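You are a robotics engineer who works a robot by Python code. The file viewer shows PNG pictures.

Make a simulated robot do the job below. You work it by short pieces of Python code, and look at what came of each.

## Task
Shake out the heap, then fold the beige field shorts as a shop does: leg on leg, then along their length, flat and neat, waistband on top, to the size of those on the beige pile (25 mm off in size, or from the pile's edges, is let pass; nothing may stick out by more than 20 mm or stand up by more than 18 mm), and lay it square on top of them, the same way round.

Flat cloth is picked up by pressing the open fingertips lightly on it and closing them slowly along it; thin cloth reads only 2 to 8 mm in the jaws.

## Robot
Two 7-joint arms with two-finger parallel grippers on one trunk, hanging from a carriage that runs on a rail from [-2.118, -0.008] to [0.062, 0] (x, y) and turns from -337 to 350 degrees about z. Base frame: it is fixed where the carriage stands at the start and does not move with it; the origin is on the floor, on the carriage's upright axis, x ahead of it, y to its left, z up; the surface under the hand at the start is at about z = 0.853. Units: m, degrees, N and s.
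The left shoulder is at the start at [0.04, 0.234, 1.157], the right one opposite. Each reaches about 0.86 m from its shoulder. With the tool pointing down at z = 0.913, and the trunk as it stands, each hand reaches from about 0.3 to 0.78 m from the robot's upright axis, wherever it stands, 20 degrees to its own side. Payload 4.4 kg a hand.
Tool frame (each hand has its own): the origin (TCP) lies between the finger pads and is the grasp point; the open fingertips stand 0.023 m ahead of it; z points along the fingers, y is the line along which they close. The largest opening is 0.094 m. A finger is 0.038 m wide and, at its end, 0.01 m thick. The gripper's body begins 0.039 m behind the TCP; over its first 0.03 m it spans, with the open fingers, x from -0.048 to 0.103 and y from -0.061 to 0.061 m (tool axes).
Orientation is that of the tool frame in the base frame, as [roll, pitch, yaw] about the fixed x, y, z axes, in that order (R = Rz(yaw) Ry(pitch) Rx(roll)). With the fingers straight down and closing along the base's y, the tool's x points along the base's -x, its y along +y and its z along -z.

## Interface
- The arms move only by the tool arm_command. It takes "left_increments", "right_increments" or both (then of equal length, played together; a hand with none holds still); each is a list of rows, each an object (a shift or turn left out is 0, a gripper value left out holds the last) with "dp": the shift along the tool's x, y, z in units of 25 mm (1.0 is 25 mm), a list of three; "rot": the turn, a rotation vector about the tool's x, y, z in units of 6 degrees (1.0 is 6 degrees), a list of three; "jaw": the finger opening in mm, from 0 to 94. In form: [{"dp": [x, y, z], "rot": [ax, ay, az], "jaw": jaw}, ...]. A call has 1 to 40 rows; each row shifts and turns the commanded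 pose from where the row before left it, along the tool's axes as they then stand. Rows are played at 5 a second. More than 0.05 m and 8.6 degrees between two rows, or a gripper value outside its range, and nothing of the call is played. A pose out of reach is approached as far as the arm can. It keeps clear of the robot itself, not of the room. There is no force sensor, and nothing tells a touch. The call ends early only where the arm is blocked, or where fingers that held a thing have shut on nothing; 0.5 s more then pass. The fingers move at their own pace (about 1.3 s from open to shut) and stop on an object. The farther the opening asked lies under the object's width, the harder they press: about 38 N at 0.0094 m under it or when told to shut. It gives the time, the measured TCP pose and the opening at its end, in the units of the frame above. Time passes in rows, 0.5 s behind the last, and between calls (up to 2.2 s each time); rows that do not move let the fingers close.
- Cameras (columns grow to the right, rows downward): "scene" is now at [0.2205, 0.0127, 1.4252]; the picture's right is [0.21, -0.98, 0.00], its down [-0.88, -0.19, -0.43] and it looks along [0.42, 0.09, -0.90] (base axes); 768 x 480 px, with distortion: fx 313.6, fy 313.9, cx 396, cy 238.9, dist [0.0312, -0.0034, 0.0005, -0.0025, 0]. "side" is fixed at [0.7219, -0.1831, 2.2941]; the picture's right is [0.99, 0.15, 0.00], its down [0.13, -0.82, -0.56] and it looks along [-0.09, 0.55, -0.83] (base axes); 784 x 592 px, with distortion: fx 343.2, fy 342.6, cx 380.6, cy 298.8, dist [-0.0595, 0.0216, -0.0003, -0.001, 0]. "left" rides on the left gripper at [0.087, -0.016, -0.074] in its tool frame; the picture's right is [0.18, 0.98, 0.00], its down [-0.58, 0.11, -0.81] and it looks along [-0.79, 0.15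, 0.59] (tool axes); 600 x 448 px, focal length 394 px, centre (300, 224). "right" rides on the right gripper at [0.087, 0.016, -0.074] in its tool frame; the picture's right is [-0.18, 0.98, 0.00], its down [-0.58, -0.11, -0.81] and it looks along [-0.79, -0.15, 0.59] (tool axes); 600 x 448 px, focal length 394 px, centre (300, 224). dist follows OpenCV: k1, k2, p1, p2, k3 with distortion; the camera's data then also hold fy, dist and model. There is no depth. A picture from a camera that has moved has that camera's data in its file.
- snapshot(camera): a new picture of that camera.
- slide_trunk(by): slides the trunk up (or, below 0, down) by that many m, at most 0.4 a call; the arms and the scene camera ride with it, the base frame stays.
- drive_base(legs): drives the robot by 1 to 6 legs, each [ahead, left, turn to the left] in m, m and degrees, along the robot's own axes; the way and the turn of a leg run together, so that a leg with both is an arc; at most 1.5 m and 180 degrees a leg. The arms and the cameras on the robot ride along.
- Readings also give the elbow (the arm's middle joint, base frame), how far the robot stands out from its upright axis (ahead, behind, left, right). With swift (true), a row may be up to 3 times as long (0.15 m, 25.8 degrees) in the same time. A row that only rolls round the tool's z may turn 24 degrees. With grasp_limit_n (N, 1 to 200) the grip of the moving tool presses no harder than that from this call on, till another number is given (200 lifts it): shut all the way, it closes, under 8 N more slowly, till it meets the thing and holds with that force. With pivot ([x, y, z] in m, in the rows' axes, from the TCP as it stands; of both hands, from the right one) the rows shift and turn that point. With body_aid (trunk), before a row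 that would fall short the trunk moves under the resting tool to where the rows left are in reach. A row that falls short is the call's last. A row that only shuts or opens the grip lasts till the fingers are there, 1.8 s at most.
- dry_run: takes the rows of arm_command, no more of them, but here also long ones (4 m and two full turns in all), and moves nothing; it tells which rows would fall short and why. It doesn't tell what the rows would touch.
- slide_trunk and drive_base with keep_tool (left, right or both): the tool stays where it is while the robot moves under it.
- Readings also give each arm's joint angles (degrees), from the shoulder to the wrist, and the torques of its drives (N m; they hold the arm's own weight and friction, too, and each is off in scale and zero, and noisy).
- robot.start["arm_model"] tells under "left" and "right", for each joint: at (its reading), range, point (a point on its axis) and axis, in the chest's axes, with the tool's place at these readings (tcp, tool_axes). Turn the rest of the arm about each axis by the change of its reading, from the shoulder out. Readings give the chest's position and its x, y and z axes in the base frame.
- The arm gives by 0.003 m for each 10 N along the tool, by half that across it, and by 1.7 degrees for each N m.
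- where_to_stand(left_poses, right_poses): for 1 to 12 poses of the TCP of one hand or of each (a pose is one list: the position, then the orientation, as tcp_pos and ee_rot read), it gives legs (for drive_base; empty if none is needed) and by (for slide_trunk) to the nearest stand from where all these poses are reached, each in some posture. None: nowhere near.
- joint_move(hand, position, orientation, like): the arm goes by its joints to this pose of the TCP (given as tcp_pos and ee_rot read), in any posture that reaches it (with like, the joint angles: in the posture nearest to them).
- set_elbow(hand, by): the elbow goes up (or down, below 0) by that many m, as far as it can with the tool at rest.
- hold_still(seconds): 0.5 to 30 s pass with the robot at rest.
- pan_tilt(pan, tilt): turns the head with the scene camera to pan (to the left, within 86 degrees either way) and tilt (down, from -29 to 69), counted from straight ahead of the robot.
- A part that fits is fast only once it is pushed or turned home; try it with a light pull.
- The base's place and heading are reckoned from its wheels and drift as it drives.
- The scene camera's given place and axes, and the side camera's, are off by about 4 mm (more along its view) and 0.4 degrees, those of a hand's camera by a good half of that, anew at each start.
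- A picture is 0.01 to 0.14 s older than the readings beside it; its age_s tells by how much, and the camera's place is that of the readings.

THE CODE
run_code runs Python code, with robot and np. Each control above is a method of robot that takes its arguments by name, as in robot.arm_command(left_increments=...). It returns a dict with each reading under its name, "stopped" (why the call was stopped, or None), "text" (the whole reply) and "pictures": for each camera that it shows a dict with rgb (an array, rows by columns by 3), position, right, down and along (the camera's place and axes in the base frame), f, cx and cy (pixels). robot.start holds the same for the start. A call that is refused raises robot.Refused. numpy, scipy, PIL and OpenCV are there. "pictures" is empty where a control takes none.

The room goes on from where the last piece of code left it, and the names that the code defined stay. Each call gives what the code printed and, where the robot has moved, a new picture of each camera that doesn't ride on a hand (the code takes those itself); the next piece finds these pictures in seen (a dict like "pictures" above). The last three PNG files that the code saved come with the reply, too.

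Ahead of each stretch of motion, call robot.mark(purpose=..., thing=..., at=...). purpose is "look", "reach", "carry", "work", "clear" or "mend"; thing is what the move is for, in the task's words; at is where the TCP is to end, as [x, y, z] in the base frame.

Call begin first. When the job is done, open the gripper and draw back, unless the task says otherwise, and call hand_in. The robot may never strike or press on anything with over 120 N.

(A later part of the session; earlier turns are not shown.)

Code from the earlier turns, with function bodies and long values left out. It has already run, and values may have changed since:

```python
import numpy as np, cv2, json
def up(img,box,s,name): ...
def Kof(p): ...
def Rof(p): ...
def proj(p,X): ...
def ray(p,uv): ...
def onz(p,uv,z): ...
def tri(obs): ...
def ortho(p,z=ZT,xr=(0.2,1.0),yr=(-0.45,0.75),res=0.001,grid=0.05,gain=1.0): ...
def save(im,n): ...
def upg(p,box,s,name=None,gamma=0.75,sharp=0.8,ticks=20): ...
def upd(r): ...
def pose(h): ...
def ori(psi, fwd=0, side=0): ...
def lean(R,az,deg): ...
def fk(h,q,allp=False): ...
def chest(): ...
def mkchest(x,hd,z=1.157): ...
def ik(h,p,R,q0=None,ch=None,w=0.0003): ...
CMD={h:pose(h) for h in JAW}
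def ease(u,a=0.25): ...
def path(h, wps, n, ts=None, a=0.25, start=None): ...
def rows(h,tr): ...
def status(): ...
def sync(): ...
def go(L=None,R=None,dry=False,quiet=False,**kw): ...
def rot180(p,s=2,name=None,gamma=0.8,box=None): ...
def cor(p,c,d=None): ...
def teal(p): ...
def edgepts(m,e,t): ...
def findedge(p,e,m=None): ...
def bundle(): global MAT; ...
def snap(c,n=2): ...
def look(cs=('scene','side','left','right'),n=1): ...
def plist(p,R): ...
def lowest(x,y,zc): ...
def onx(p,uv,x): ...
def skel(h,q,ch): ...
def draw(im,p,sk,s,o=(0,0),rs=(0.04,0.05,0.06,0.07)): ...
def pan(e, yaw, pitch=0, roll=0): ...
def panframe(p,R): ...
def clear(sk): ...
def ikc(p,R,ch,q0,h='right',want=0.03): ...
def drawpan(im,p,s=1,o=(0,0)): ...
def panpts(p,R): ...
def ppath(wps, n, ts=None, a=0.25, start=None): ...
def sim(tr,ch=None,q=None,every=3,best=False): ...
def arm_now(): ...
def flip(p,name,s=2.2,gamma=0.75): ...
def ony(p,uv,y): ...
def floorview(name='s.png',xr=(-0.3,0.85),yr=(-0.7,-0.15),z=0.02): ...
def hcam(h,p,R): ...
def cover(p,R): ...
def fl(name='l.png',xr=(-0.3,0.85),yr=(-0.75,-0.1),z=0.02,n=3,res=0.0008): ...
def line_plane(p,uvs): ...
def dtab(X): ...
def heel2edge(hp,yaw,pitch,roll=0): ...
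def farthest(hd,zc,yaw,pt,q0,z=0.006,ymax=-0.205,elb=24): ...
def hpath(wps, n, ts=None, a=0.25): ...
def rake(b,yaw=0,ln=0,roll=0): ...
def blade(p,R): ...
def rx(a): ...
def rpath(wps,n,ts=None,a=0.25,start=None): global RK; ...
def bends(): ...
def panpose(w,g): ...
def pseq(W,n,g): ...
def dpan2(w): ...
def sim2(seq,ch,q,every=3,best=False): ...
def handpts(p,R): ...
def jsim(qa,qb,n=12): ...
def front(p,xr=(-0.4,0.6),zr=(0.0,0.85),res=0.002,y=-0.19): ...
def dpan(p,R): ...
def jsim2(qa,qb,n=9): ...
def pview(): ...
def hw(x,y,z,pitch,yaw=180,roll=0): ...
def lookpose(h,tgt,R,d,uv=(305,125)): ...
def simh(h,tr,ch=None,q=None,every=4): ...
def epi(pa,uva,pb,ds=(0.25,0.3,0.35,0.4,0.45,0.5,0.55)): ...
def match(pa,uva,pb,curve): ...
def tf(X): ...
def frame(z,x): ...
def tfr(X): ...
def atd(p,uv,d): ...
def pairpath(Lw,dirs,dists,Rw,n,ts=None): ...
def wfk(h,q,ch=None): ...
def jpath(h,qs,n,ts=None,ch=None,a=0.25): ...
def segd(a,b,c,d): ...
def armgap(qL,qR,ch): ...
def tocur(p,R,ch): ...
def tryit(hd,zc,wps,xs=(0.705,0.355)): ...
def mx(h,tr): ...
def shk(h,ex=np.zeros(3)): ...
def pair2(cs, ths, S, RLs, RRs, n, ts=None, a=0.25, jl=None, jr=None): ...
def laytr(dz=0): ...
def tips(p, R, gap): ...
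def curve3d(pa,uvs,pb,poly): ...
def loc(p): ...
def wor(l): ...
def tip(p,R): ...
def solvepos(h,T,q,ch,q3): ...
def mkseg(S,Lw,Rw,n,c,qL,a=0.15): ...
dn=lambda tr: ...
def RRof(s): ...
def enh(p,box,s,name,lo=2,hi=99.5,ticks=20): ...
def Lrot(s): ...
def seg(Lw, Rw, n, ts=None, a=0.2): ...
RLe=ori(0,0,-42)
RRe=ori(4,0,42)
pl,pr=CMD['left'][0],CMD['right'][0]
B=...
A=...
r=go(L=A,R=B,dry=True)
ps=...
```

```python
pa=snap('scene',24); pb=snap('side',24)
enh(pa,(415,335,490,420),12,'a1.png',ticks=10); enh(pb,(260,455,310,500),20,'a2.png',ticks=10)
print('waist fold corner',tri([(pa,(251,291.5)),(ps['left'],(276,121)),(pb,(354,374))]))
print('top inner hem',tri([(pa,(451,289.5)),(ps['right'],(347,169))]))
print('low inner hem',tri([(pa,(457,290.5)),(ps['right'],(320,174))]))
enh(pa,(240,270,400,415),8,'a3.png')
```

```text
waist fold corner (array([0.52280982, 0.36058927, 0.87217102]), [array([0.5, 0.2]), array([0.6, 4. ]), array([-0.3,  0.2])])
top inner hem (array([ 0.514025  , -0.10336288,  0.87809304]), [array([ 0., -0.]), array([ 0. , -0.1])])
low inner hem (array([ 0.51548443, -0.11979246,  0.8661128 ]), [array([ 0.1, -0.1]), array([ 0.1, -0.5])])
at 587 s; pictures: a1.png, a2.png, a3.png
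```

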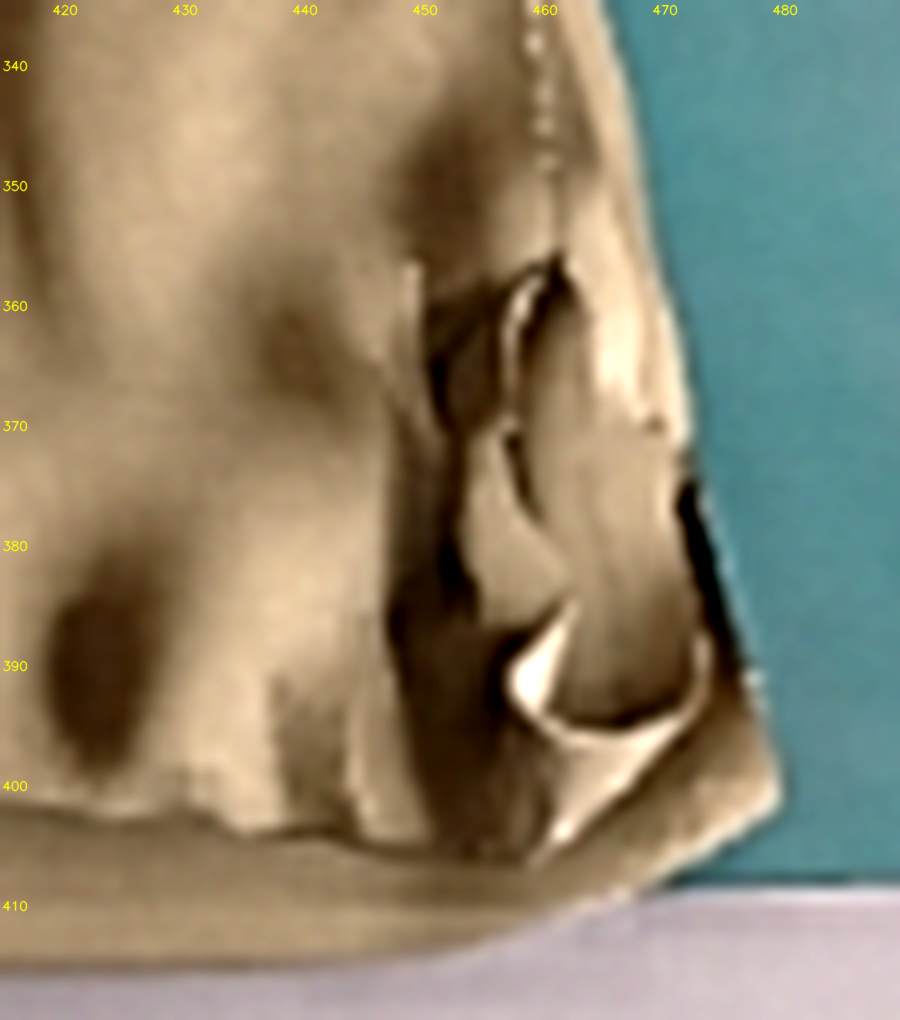

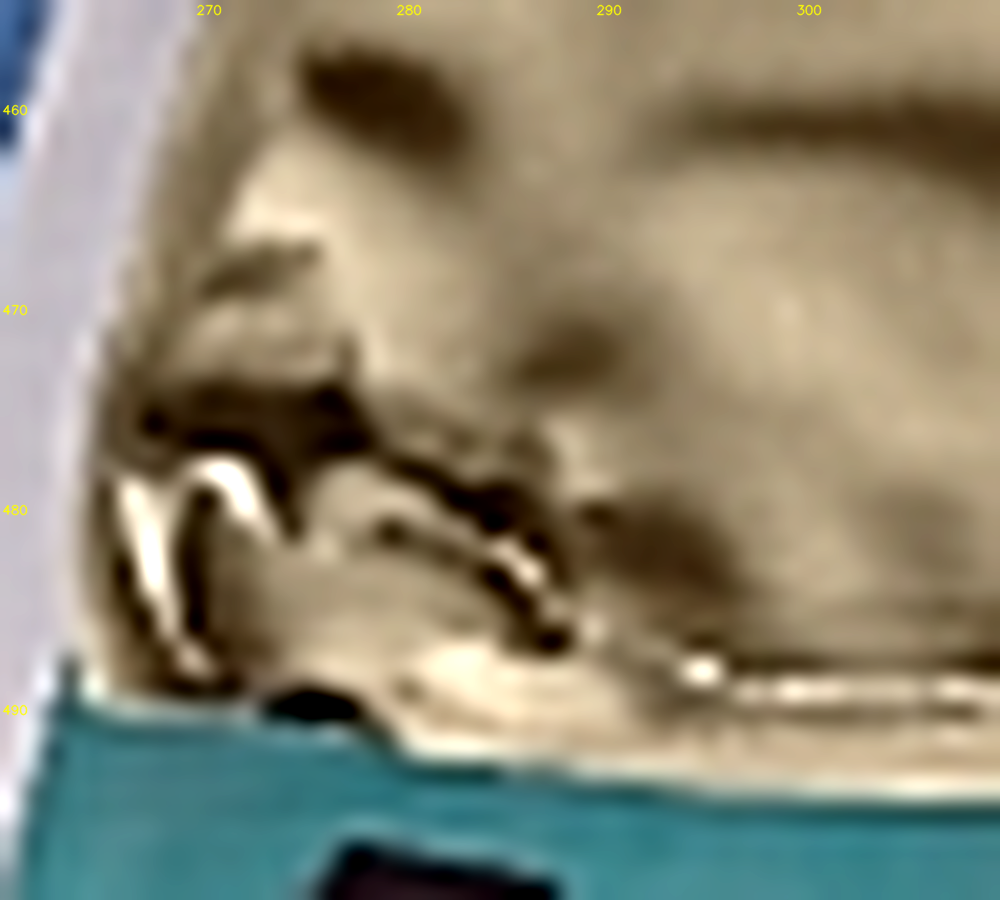

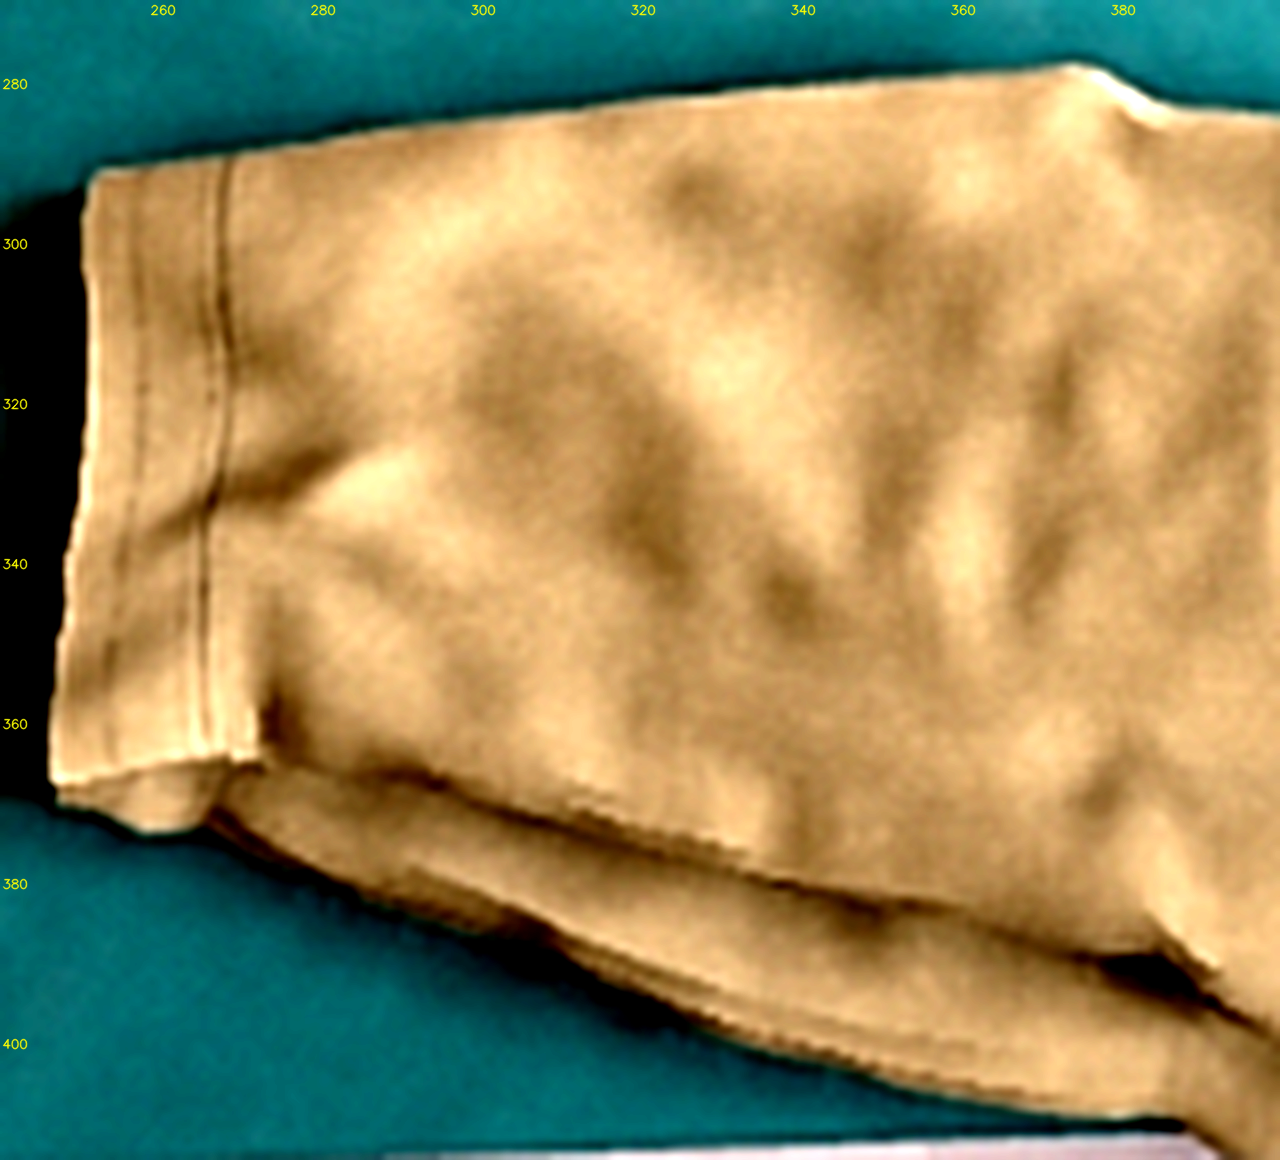

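```python
Rk=ori(2,-26,30); pk=np.array([0.352,-0.135,0.955])
c=hcam('right',pk,Rk); print(proj(c,np.array([[0.30,-0.11,0.89],[0.36,-0.11,0.88],[0.28,-0.135,0.86],[0.31,0.0,0.87],[0.32,0.05,0.87]])).round())
B=path('right',[(pk,Rk,0)],6)
r=go(R=B,dry=True)
if 'every row' in r['text']:
    robot.mark(purpose='mend',thing='beige field shorts: smooth down the curled hem corner',at=[float(x) for x in pk])
    go(R=B)
    pk1=snap('right',4); upg(pk1,(0,0,600,300),2,'a3.png',gamma=0.9)
```

```text
[[270.   8.]
 [283. 151.]
 [180. -32.]
 [448.   7.]
 [513.  16.]]
right 6 rows; max step mm 15.2 deg 6.1
every row is in reach
left [0.4076 0.4049 0.987 ] err [ 2.3 -1.4 -3.1] mm 0.4 deg; grip 0.0386 q [44.9, 74.6, -69.7, 110.6, -78.0, 49.6, -149.6] tq [12.71, 12.32, 7.33, 2.92, 0.54, -0.44, 0.14] elbow [0.087, 0.603, 1.228]
right [ 0.3504 -0.1359  0.9556] err [-1.6 -0.9  0.6] mm 0.2 deg; grip 0.0 q [72.7, 60.4, -116.2, 128.3, -83.6, 44.5, -125.7] tq [11.45, 1.19, 5.96, 6.24, 0.33, 0.01, -0.15] elbow [0.391, -0.493, 1.235]
t 588.6 chest [0.059, 0.0003, 1.3107] [0.0574, 0.0017, 10.6] stopped None
at 589 s; pictures: scene, side, a3.png
```

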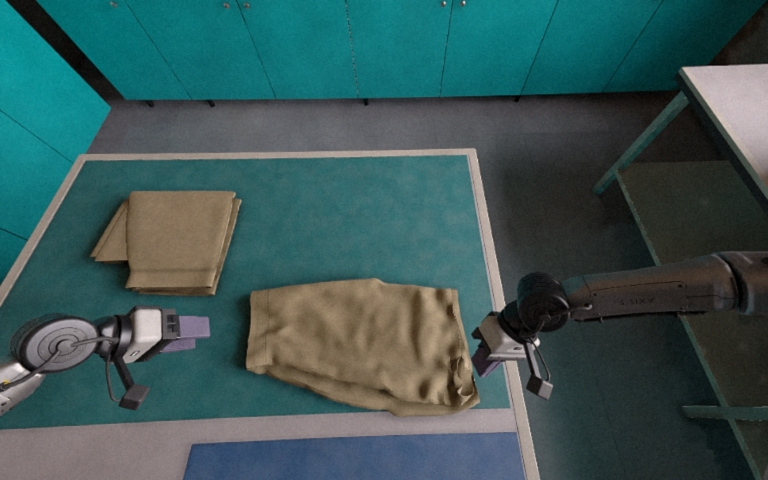

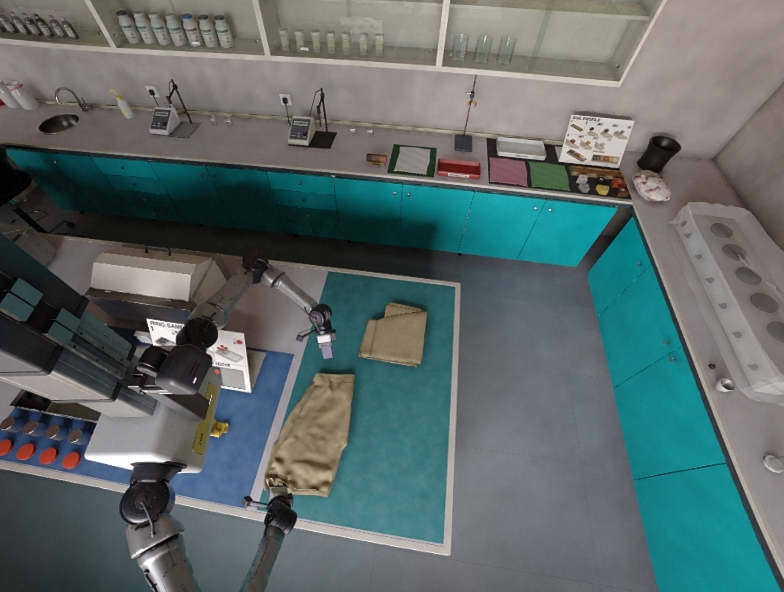

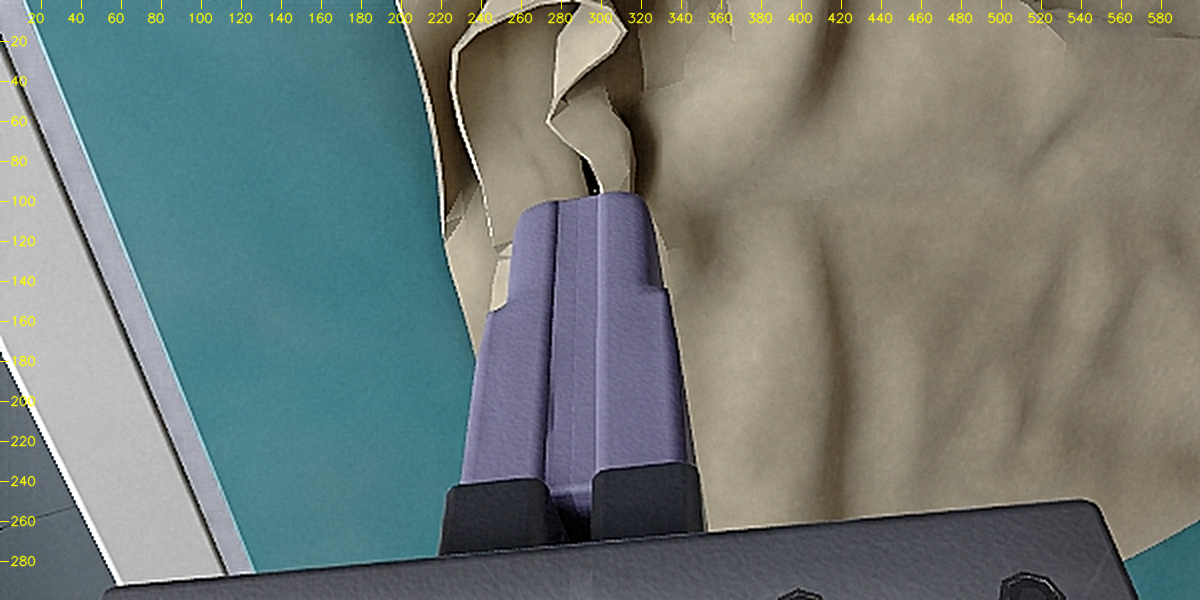

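```python
for a,b in [((275,60),(463,383)),((312,15),(457,391.5)),((228,28),(473.5,388)),((316,68),(453.5,379)),((245,115),(470,371)),((221,112),(472,372)),((303,47),(455,386.5))]:
    X,e=tri([(pk1,a),(pa,b)]); print(a,X.round(3),np.round(e,1).tolist())
upg(pk1,(190,0,370,130),7,'a3.png',gamma=0.9,ticks=10)
```

```text
(275, 60) [ 0.317 -0.107  0.877] [[0.0, 0.1], [0.0, 0.0]]
(312, 15) [ 0.302 -0.091  0.887] [[0.0, 0.1], [0.0, 0.0]]
(228, 28) [ 0.305 -0.126  0.882] [[2.2, 7.4], [0.4, 1.5]]
(316, 68) [ 0.324 -0.088  0.879] [[0.1, 1.6], [0.0, 0.4]]
(245, 115) [ 0.339 -0.125  0.875] [[0.1, 1.5], [-0.0, 0.3]]
(221, 112) [ 0.338 -0.132  0.86 ] [[0.1, 1.8], [-0.0, 0.4]]
(303, 47) [ 0.313 -0.091  0.873] [[-0.4, -3.1], [-0.1, -0.7]]
at 589 s; pictures: a3.png
```

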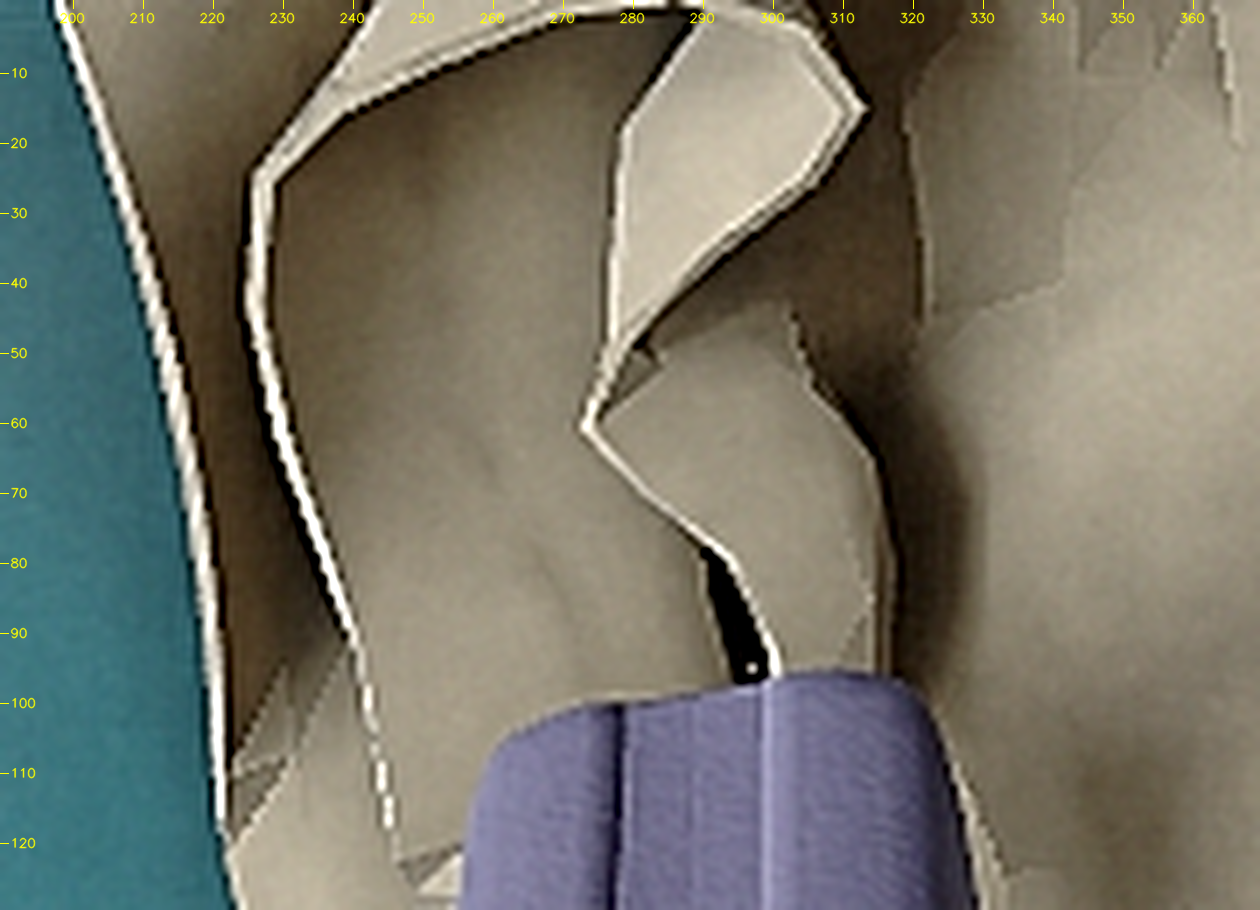

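```python
Rs=ori(2,-2,28)
def at_low(x,y,z,R,gap=0):
    # TCP such that the lowest fingertip edge's middle is at x,y,z
    t=tips([0,0,0],R,gap); i=np.argsort(t[:,2])[:2]; m=t[i].mean(0); m[2]=t[:,2].min(); return np.array([x,y,z])-m
B=path('right',[(at_low(0.322,-0.062,0.905,Rs),Rs,0),(at_low(0.319,-0.062,0.872,Rs),Rs,0),(at_low(0.319,-0.085,0.8685,Rs),Rs,0),(at_low(0.319,-0.135,0.868,Rs),Rs,0),(at_low(0.325,-0.16,0.885,Rs),ori(2,-6,28),0),([0.345,-0.15,0.965],ori(2,-30,25),0)],24,ts=[5,8.5,11.5,17,19.5,24],a=0.1)
r=go(R=B,dry=True)
if 'every row' in r['text']:
    robot.mark(purpose='mend',thing='beige field shorts: smooth down the curled hem corner',at=[0.319,-0.14,0.895])
    go(R=B)
    pk1=snap('right',4); upg(pk1,(0,0,600,300),2,'a3.png',gamma=0.9)
    pa=snap('scene',8); save(ortho(pa,0.865,(0.22,0.66),(-0.2,0.45),0.0005),'a1.png')
```

```text
right 24 rows; max step mm 22.9 deg 6.0
every row is in reach
left [0.4076 0.4053 0.9871] err [ 2.3 -1.  -3. ] mm 0.4 deg; grip 0.0386 q [45.0, 74.7, -69.6, 110.7, -77.9, 49.7, -149.6] tq [13.02, 11.81, 7.95, 2.74, 0.53, -0.38, 0.16] elbow [0.087, 0.603, 1.227]
right [ 0.344  -0.1509  0.9663] err [-1.  -0.9  1.3] mm 0.3 deg; grip 0.0 q [78.7, 59.9, -121.1, 129.2, -79.5, 49.3, -124.6] tq [11.48, 0.99, 5.96, 6.02, 0.39, 0.08, -0.13] elbow [0.398, -0.491, 1.253]
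t 593.7 chest [0.059, 0.0002, 1.3095] [0.0574, 0.0017, 10.6] stopped None
at 594 s; pictures: scene, side, a3.png, a1.png
```

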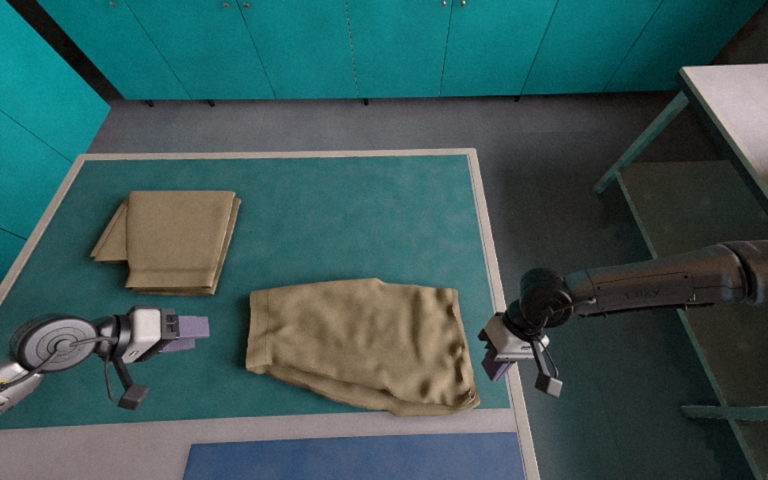

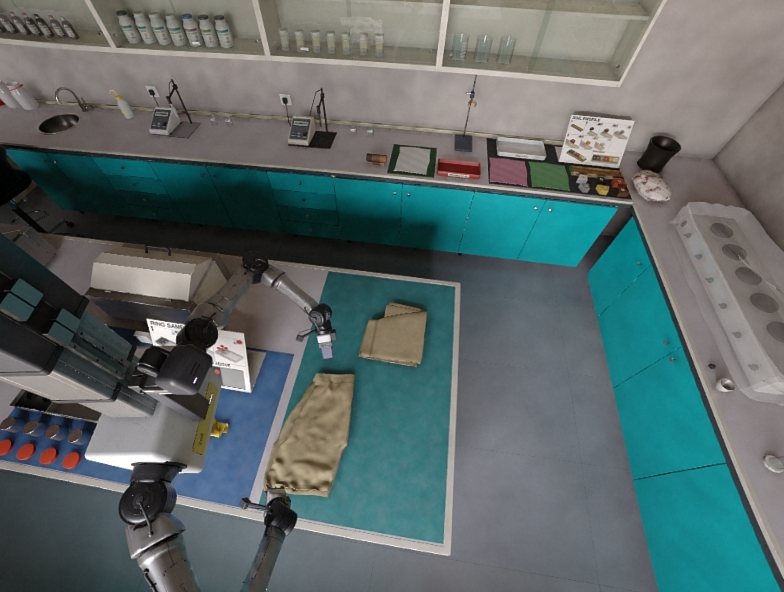

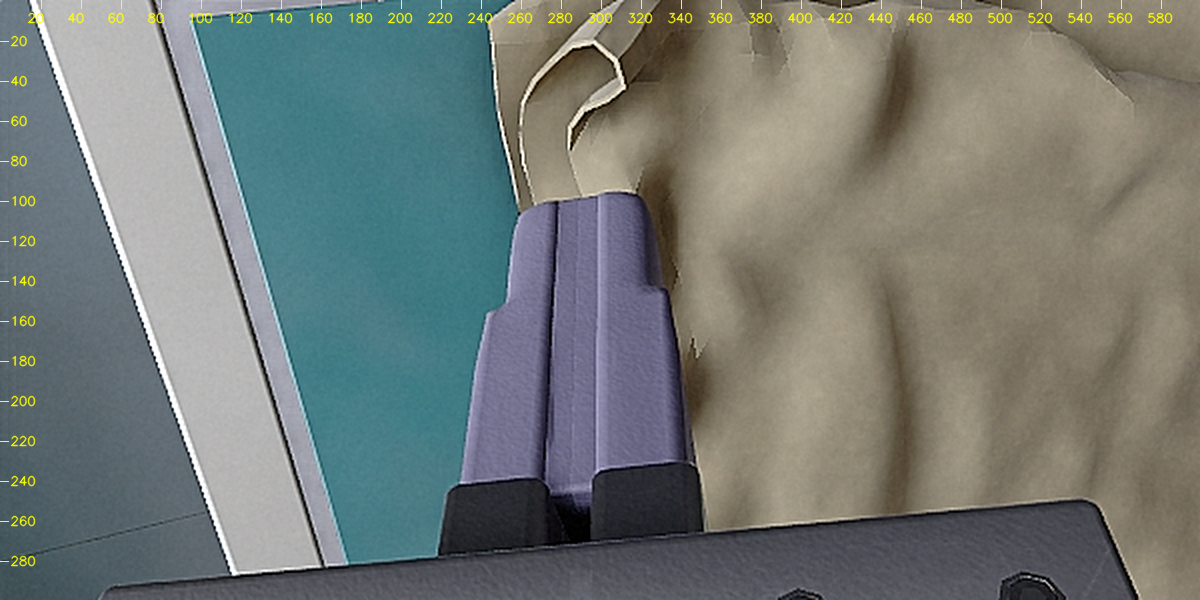

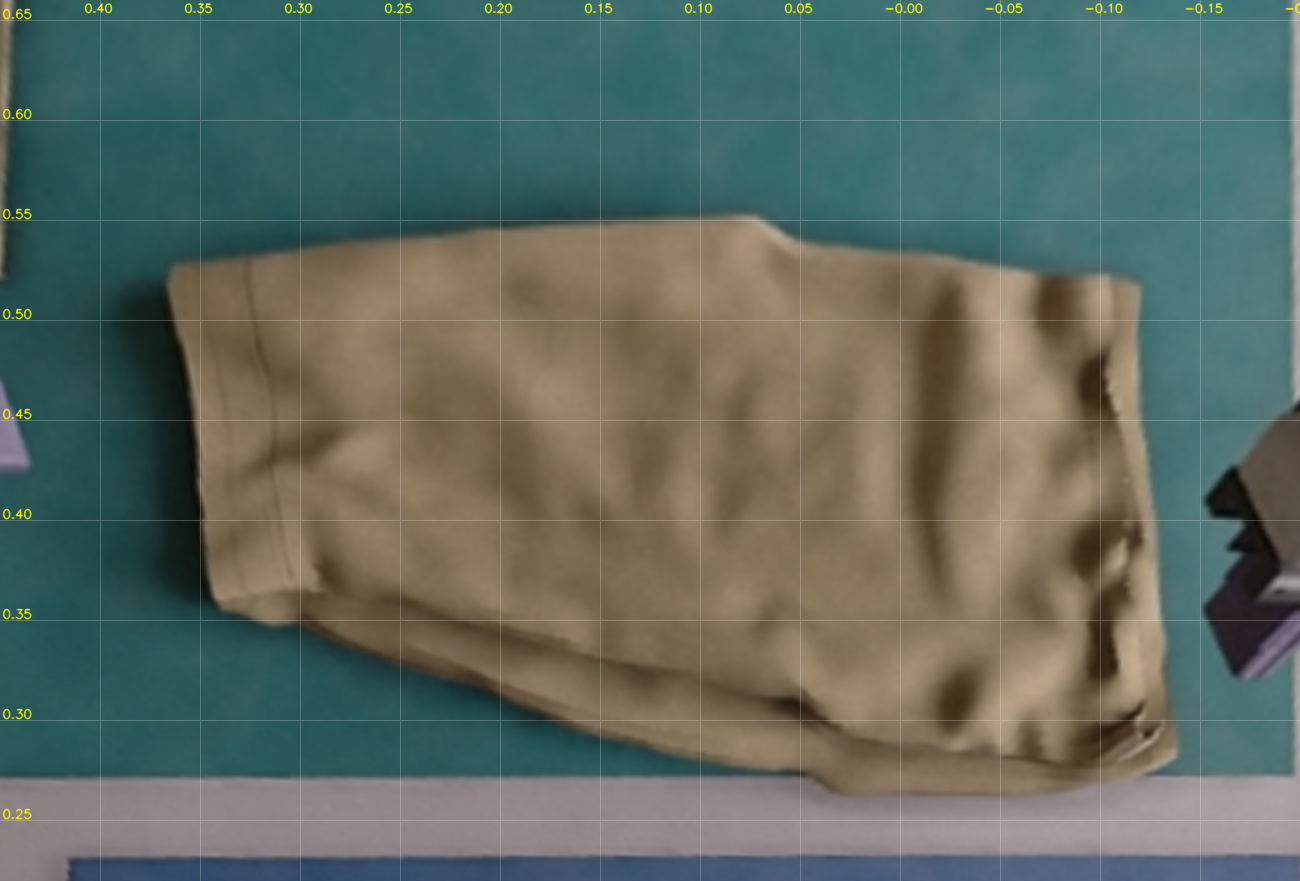

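```python
Rw=ori(8,-4,-55); print(Rw.as_matrix().round(2))
pw=at_low(0.421,0.372,0.868,Rw,44); print(pw)
A=path('left',[(pw,Rw,44)],7)
r=go(L=A,dry=True); simh('left',A,every=6)
c=hcam('left',pw,Rw); print(proj(c,np.array([[0.36,0.342,0.87],[0.42,0.35,0.854],[0.42,0.35,0.875],[0.52,0.36,0.865]])).round())
```

```text
[[-1.   -0.08  0.04]
 [-0.08  0.57 -0.82]
 [ 0.04 -0.82 -0.57]]
[0.42252753 0.37265916 0.90813319]
left 7 rows; max step mm 17.2 deg 4.8
left hand would fall short: row 6, 7 (row 6: joint 7 at its end (1 is at the shoulder); short by 0.007 m and 2.0 degrees; another posture of the arm reaches the last pose; with body_aid the robot looks for a place from which the rows are in reach)
l 0 [0.41 0.4  0.99] [  45   75  -70  110  -76   50 -151] err 0 0.0 elb [0.09 0.6  1.23]
l 6 [0.42 0.37 0.91] [   8   36   -8   91  -90   92 -170] err 8 3.9 elb [0.09 0.46 1.01]
[[ 426. -105.]
 [ 384.  102.]
 [ 343.  114.]
 [ 304.  259.]]
at 594 s; pictures: scene, side
```

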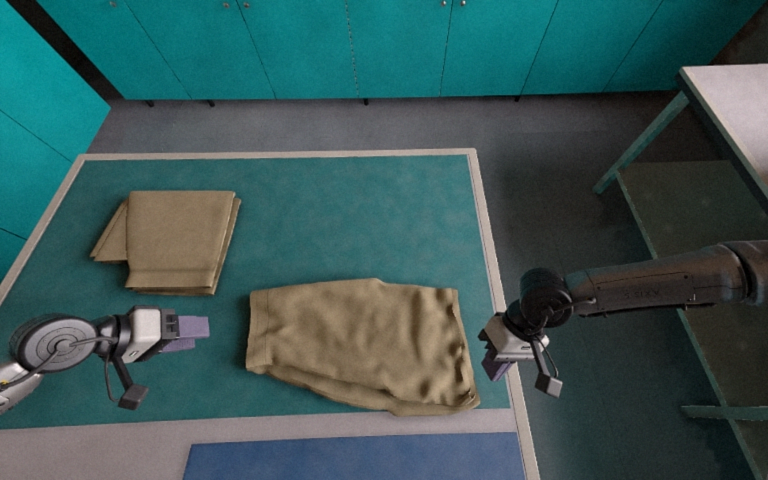

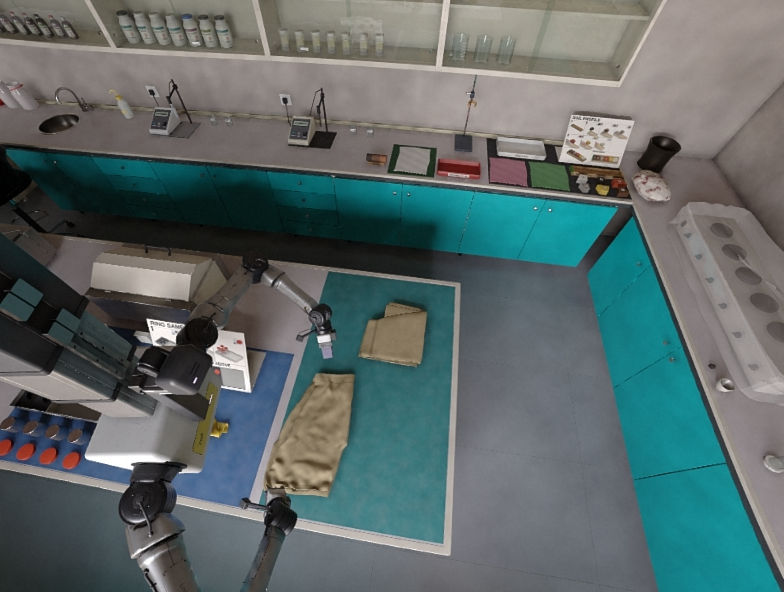

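```python
Rw=ori(186,0,55); print(Rw.as_matrix().round(2))
pw=at_low(0.421,0.374,0.868,Rw,44); print(pw)
Rmid=frame([0.12,-0.7,-0.7],[0.0,-0.7,0.7])
A=path('left',[([0.413,0.40,0.975],Rmid,42),(pw+[0,0.008,0.02],Rw,44),(pw,Rw,44)],18,ts=[7.5,15,18],a=0.15)
r=go(L=A,dry=True); simh('left',A,every=4)
cz=[hcam('left',p,R)['position'] for p,R,_ in A]; print(np.round(cz,2)[::3])
if 'every row' in r['text']:
    robot.mark(purpose='reach',thing='beige field shorts: waistband',at=[float(x) for x in pw])
    go(L=A,swift=True)
    pw1=snap('left',4); upg(pw1,(0,0,600,300),2,'a3.png',gamma=0.55)
```

```text
[[ 0.99  0.06  0.09]
 [ 0.1  -0.57 -0.81]
 [ 0.    0.82 -0.57]]
[0.42094919 0.37448339 0.90740512]
left 18 rows; max step mm 9.3 deg 14.9
every row is in reach
l 0 [0.41 0.41 0.99] [  45   75  -70  111  -77   50 -147] err 0 0.0 elb [0.09 0.6  1.23]
l 4 [0.41 0.4  0.98] [  46   73  -70  106  -68   54 -115] err 0 0.0 elb [0.1  0.6  1.22]
l 8 [0.41 0.4  0.97] [ 46  70 -73 100 -58  55 -74] err 0 0.0 elb [0.11 0.6  1.21]
l 12 [0.42 0.39 0.94] [ 47  66 -79  93 -48  55 -25] err 0 0.0 elb [0.13 0.59 1.19]
l 16 [0.42 0.38 0.91] [ 47  63 -83  90 -44  52 -14] err 0 0.0 elb [0.14 0.58 1.18]
l 17 [0.42 0.37 0.91] [ 47  63 -83  90 -44  52 -14] err 0 0.0 elb [0.14 0.58 1.18]
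[[0.32 0.4  1.06]
 [0.35 0.39 1.09]
 [0.41 0.39 1.09]
 [0.47 0.41 1.06]
 [0.5  0.45 0.99]
 [0.5  0.46 0.94]]
left [0.4239 0.3739 0.9048] err [ 3.  -0.6 -2.6] mm 0.4 deg; grip 0.0447 q [47.4, 62.2, -83.7, 89.0, -42.9, 52.1, -15.3] tq [15.93, 10.94, 6.79, 2.94, 0.64, 0.11, 0.2] elbow [0.146, 0.577, 1.176]
right [ 0.3436 -0.1509  0.9662] err [-1.4 -0.9  1.2] mm 0.3 deg; grip 0.0 q [78.7, 59.9, -121.2, 129.2, -79.7, 49.2, -124.5] tq [11.43, 0.65, 5.79, 5.65, 0.47, 0.12, -0.15] elbow [0.398, -0.491, 1.253]
t 597.6 chest [0.0588, 0.0004, 1.3101] [0.0574, 0.0017, 10.6] stopped None
at 598 s; pictures: scene, side, a3.png
```

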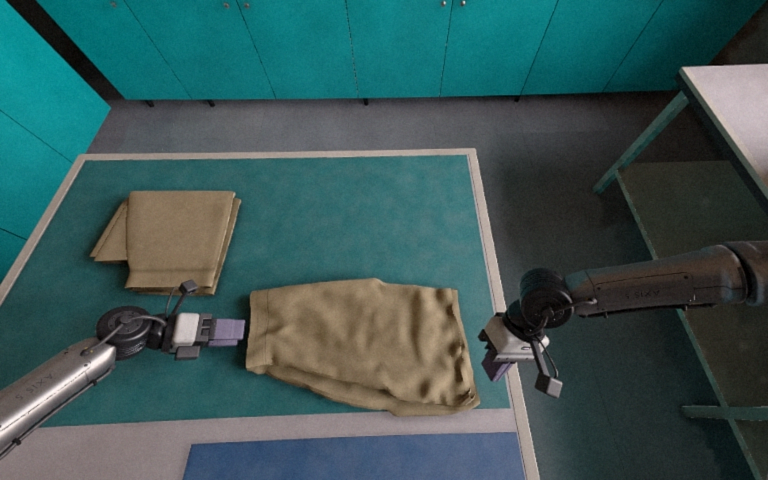

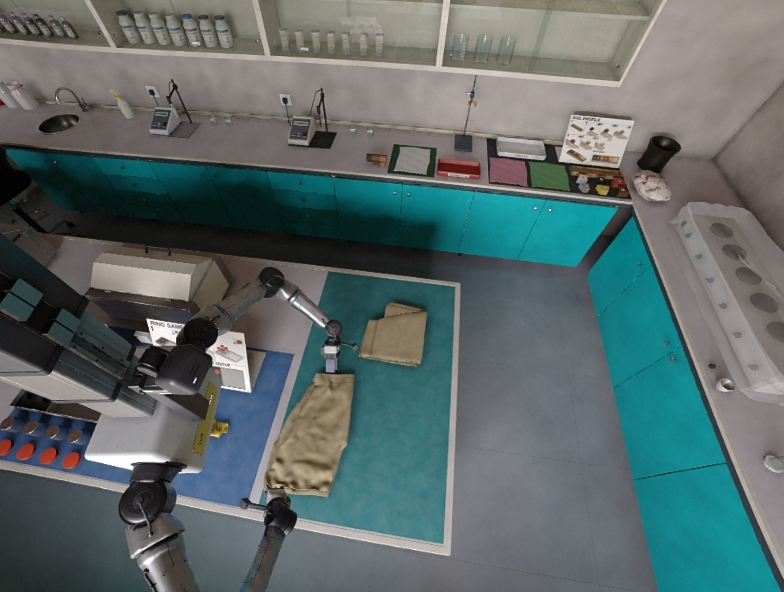

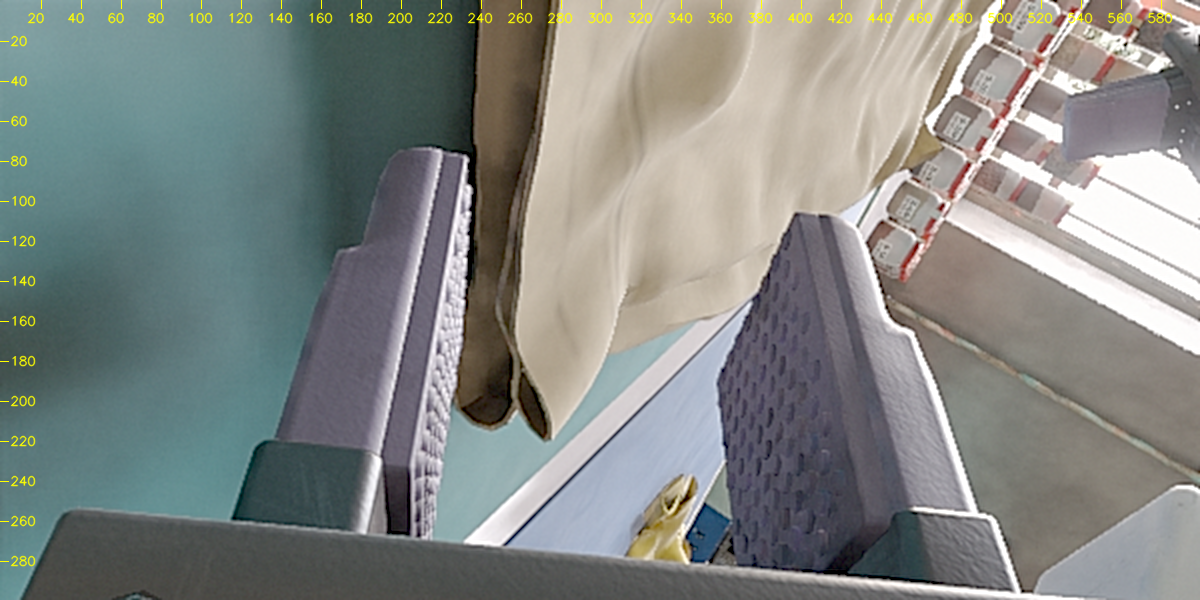

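```python
pw1=snap('left',12)
upg(pw1,(205,0,315,230),5,'a1.png',gamma=0.45,ticks=10)
upg(ps['left'],(250,0,360,135),7,'a2.png',gamma=0.45,ticks=10)
for uv in [(238,2),(237,50),(236,100),(234,150),(229,200)]:
    print(uv,[onz(pw1,uv,z)[0].round(3).tolist() for z in (0.855,0.862,0.87)])
for uv in [(278,2),(272,50),(262,100),(258,160),(275,219)]:
    print(uv,[onz(pw1,uv,z)[0].round(3).tolist() for z in (0.87,0.877,0.885)])
```

```text
(238, 2) [[0.452, 0.351, 0.855], [0.457, 0.361, 0.862], [0.462, 0.371, 0.87]]
(237, 50) [[0.437, 0.349, 0.855], [0.442, 0.358, 0.862], [0.449, 0.369, 0.87]]
(236, 100) [[0.416, 0.346, 0.855], [0.424, 0.356, 0.862], [0.433, 0.367, 0.87]]
(234, 150) [[0.391, 0.343, 0.855], [0.401, 0.353, 0.862], [0.412, 0.364, 0.87]]
(229, 200) [[0.358, 0.341, 0.855], [0.371, 0.351, 0.862], [0.386, 0.363, 0.87]]
(278, 2) [[0.459, 0.353, 0.87], [0.463, 0.365, 0.877], [0.469, 0.378, 0.885]]
(272, 50) [[0.444, 0.352, 0.87], [0.451, 0.363, 0.877], [0.458, 0.376, 0.885]]
(262, 100) [[0.427, 0.352, 0.87], [0.435, 0.364, 0.877], [0.445, 0.377, 0.885]]
(258, 160) [[0.398, 0.347, 0.87], [0.409, 0.359, 0.877], [0.422, 0.373, 0.885]]
(275, 219) [[0.335, 0.315, 0.87], [0.354, 0.331, 0.877], [0.375, 0.348, 0.885]]
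at 598 s; pictures: a1.png, a2.png
```

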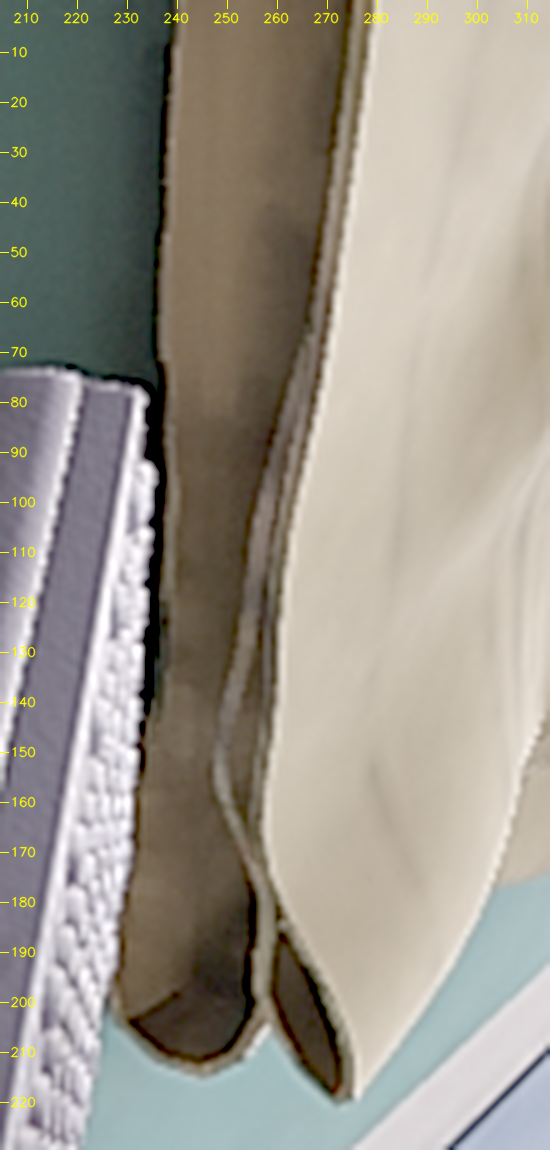

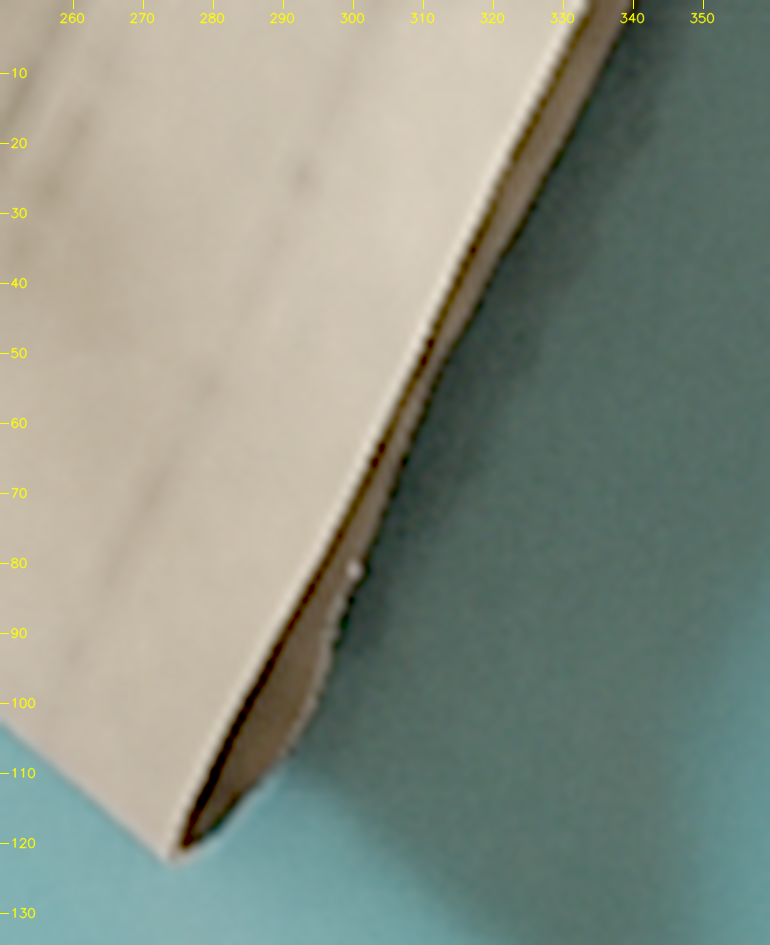

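```python
ang2=np.radians(5.5); eA=np.array([-np.sin(ang2),np.cos(ang2),0]); eT=np.array([np.cos(ang2),np.sin(ang2),0])
Wedge=np.array([0.416,0.349,0.853])
Rp=ori(185.5,0,6); GAP=56
pp=at_low(*(Wedge+eA*0.017)[:2],0.8535,Rp,GAP); print(pp,tips(pp,Rp,GAP).round(4))
A=path('left',[(pp+[0,0.004,0.045],Rp,GAP)],8)
B=path('right',[([0.40,-0.30,1.12],ori(2,-10,25),20)],8)
r=go(L=A,R=B,dry=True); print([round(float(tips(*t)[:,2].min()),3) for t in A])
if 'every row' in r['text']:
    robot.mark(purpose='reach',thing='beige field shorts: waistband',at=[float(x) for x in A[-1][0]])
    go(L=A,R=B)
    r=upd(robot.drive_base(legs=[[0,0,-35]],keep_tool='left')); print(r['text'][:300]); sync(); status()
    upd(robot.pan_tilt(pan=22,tilt=64))
```

```text
[0.41776238 0.33069698 0.88034609] [[0.3964 0.3542 0.8545]
 [0.3955 0.3641 0.8535]
 [0.4342 0.3578 0.8545]
 [0.4333 0.3677 0.8535]
 [0.4017 0.2988 0.8604]
 [0.4027 0.2889 0.8614]
 [0.4396 0.3024 0.8604]
 [0.4405 0.2925 0.8614]]
left 8 rows; max step mm 7.3 deg 8.2
right 8 rows; max step mm 37.1 deg 3.3
every row is in reach
[0.869, 0.871, 0.874, 0.879, 0.884, 0.891, 0.897, 0.899]
left [0.4203 0.3344 0.9229] err [ 2.5 -0.3 -2.4] mm 0.5 deg; grip 0.0552 q [70.9, 56.1, -105.4, 112.6, -110.2, 60.7, 56.5] tq [16.61, 4.68, 7.04, 2.83, 0.18, -0.31, 0.11] elbow [0.216, 0.567, 1.226]
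right [ 0.3989 -0.3014  1.1208] err [-1.1 -1.4  0.8] mm 0.3 deg; grip 0.0192 q [97.4, 96.8, -106.1, 135.4, -71.6, 74.2, -139.4] tq [6.12, -2.75, 7.27, 2.35, 0.33, 0.07, -0.18] elbow [0.197, -0.594, 1.301]
t 599.6 chest [0.059, 0.0003, 1.311] [0.0574, 0.0016, 10.6] stopped None
time_s: 605.0
left_tcp_pos: [0.4228, 0.3316, 0.9228]
left_ee_rot: [173.6, -0.2, 5.3]
left_grip_width: 0.0552
left_joint angles: [58.5, 100.4, -112.9, 130.3, -125.3, 41.4, 72.2]
left_joint torques: [3.09, 10.44, 3.55, 3.15, 0.17, -0.29, 0.21]
left_elbow: [0.315, 0.552, 1.318]
right_tcp_pos: [0.1613, 
left [0.4228 0.3316 0.9228] err [0. 0. 0.] mm 0.0 deg; grip 0.0552 q [58.5, 100.4, -112.9, 130.3, -125.3, 41.4, 72.2] tq [3.09, 10.44, 3.55, 3.15, 0.17, -0.29, 0.21] elbow [0.315, 0.552, 1.318]
right [ 0.1613 -0.4426  1.1207] err [0. 0. 0.] mm 0.0 deg; grip 0.0192 q [97.7, 96.9, -105.7, 135.5, -71.1, 74.7, -139.2] tq [6.07, -2.96, 7.11, 1.97, 0.39, 0.11, -0.13] elbow [-0.173, -0.564, 1.297]
t 605.0 chest [0.0589, 0.0003, 1.3076] [0.0572, -0.0006, -24.7] stopped None
at 606 s; pictures: scene, side
```

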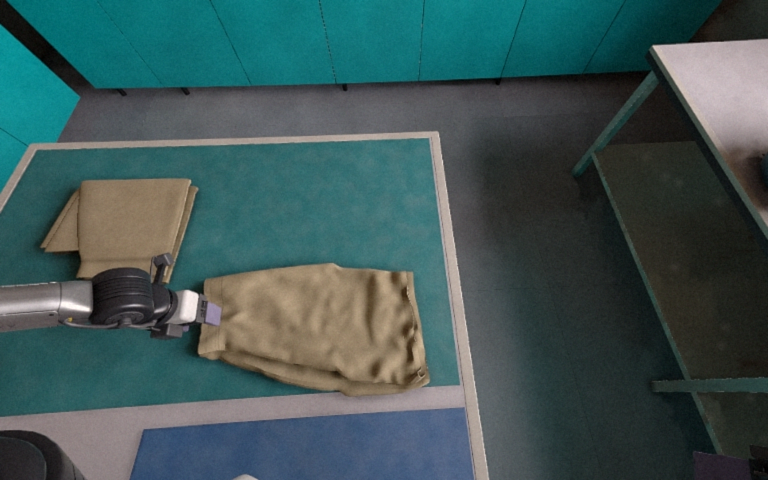

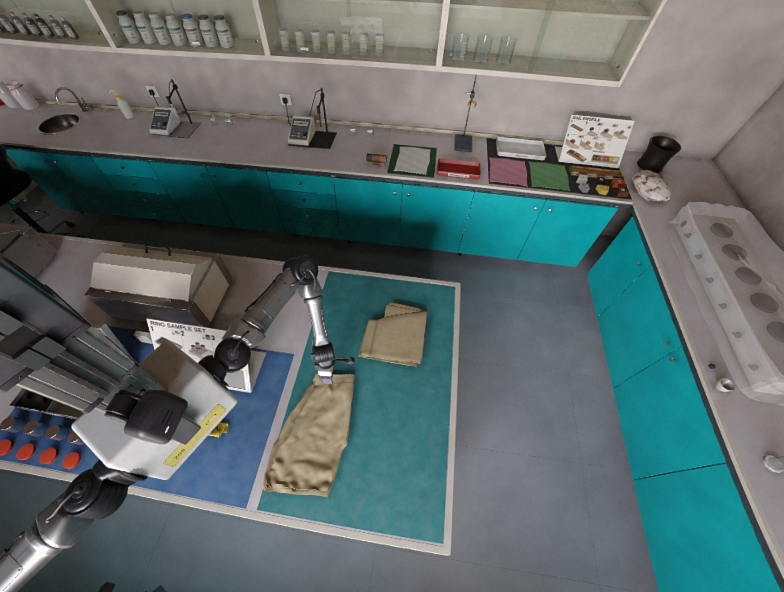

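```python
pa2=snap('scene',8); pl=snap('left',2)
o1=ortho(pa,0.86,(0.22,0.96),(-0.26,0.8),0.001,grid=0); o2=ortho(pa2,0.86,(0.22,0.96),(-0.26,0.8),0.001,grid=0)
g=lambda o:(o[...,0].astype(float)-o[...,1]*0.9)
mix=np.dstack([np.clip(g(o1)*3+120,0,255),np.clip(g(o2)*3+120,0,255),np.clip(g(o2)*3+120,0,255)]).astype(np.uint8); save(mix,'a1.png')
for nm,(r0,r1,c0,c1) in {'hem':(400,720,760,980),'pile':(120,330,30,380)}.items():
    a=g(o1)[r0:r1,c0:c1].astype(np.float32); b=g(o2)[r0:r1,c0:c1].astype(np.float32); w=cv2.createHanningWindow(a.shape[::-1],cv2.CV_32F); print(nm,cv2.phaseCorrelate(a,b,w))
e=proj(pl,np.array([Wedge+eT*t for t in (-0.05,0,0.03)])+[0,0,0.015]); im=pl['rgb'].copy()
for u in e: cv2.circle(im,(int(u[0]),int(u[1])),3,(255,0,0),-1)
save(im,'a2.png')
```

```text
hem ((-1.2807336222742123, -0.8798986195776308), 0.47314808951483833)
pile ((-2.712401769841648, -20.2100589564196), -0.016447619523531125)
at 606 s; pictures: a1.png, a2.png
```

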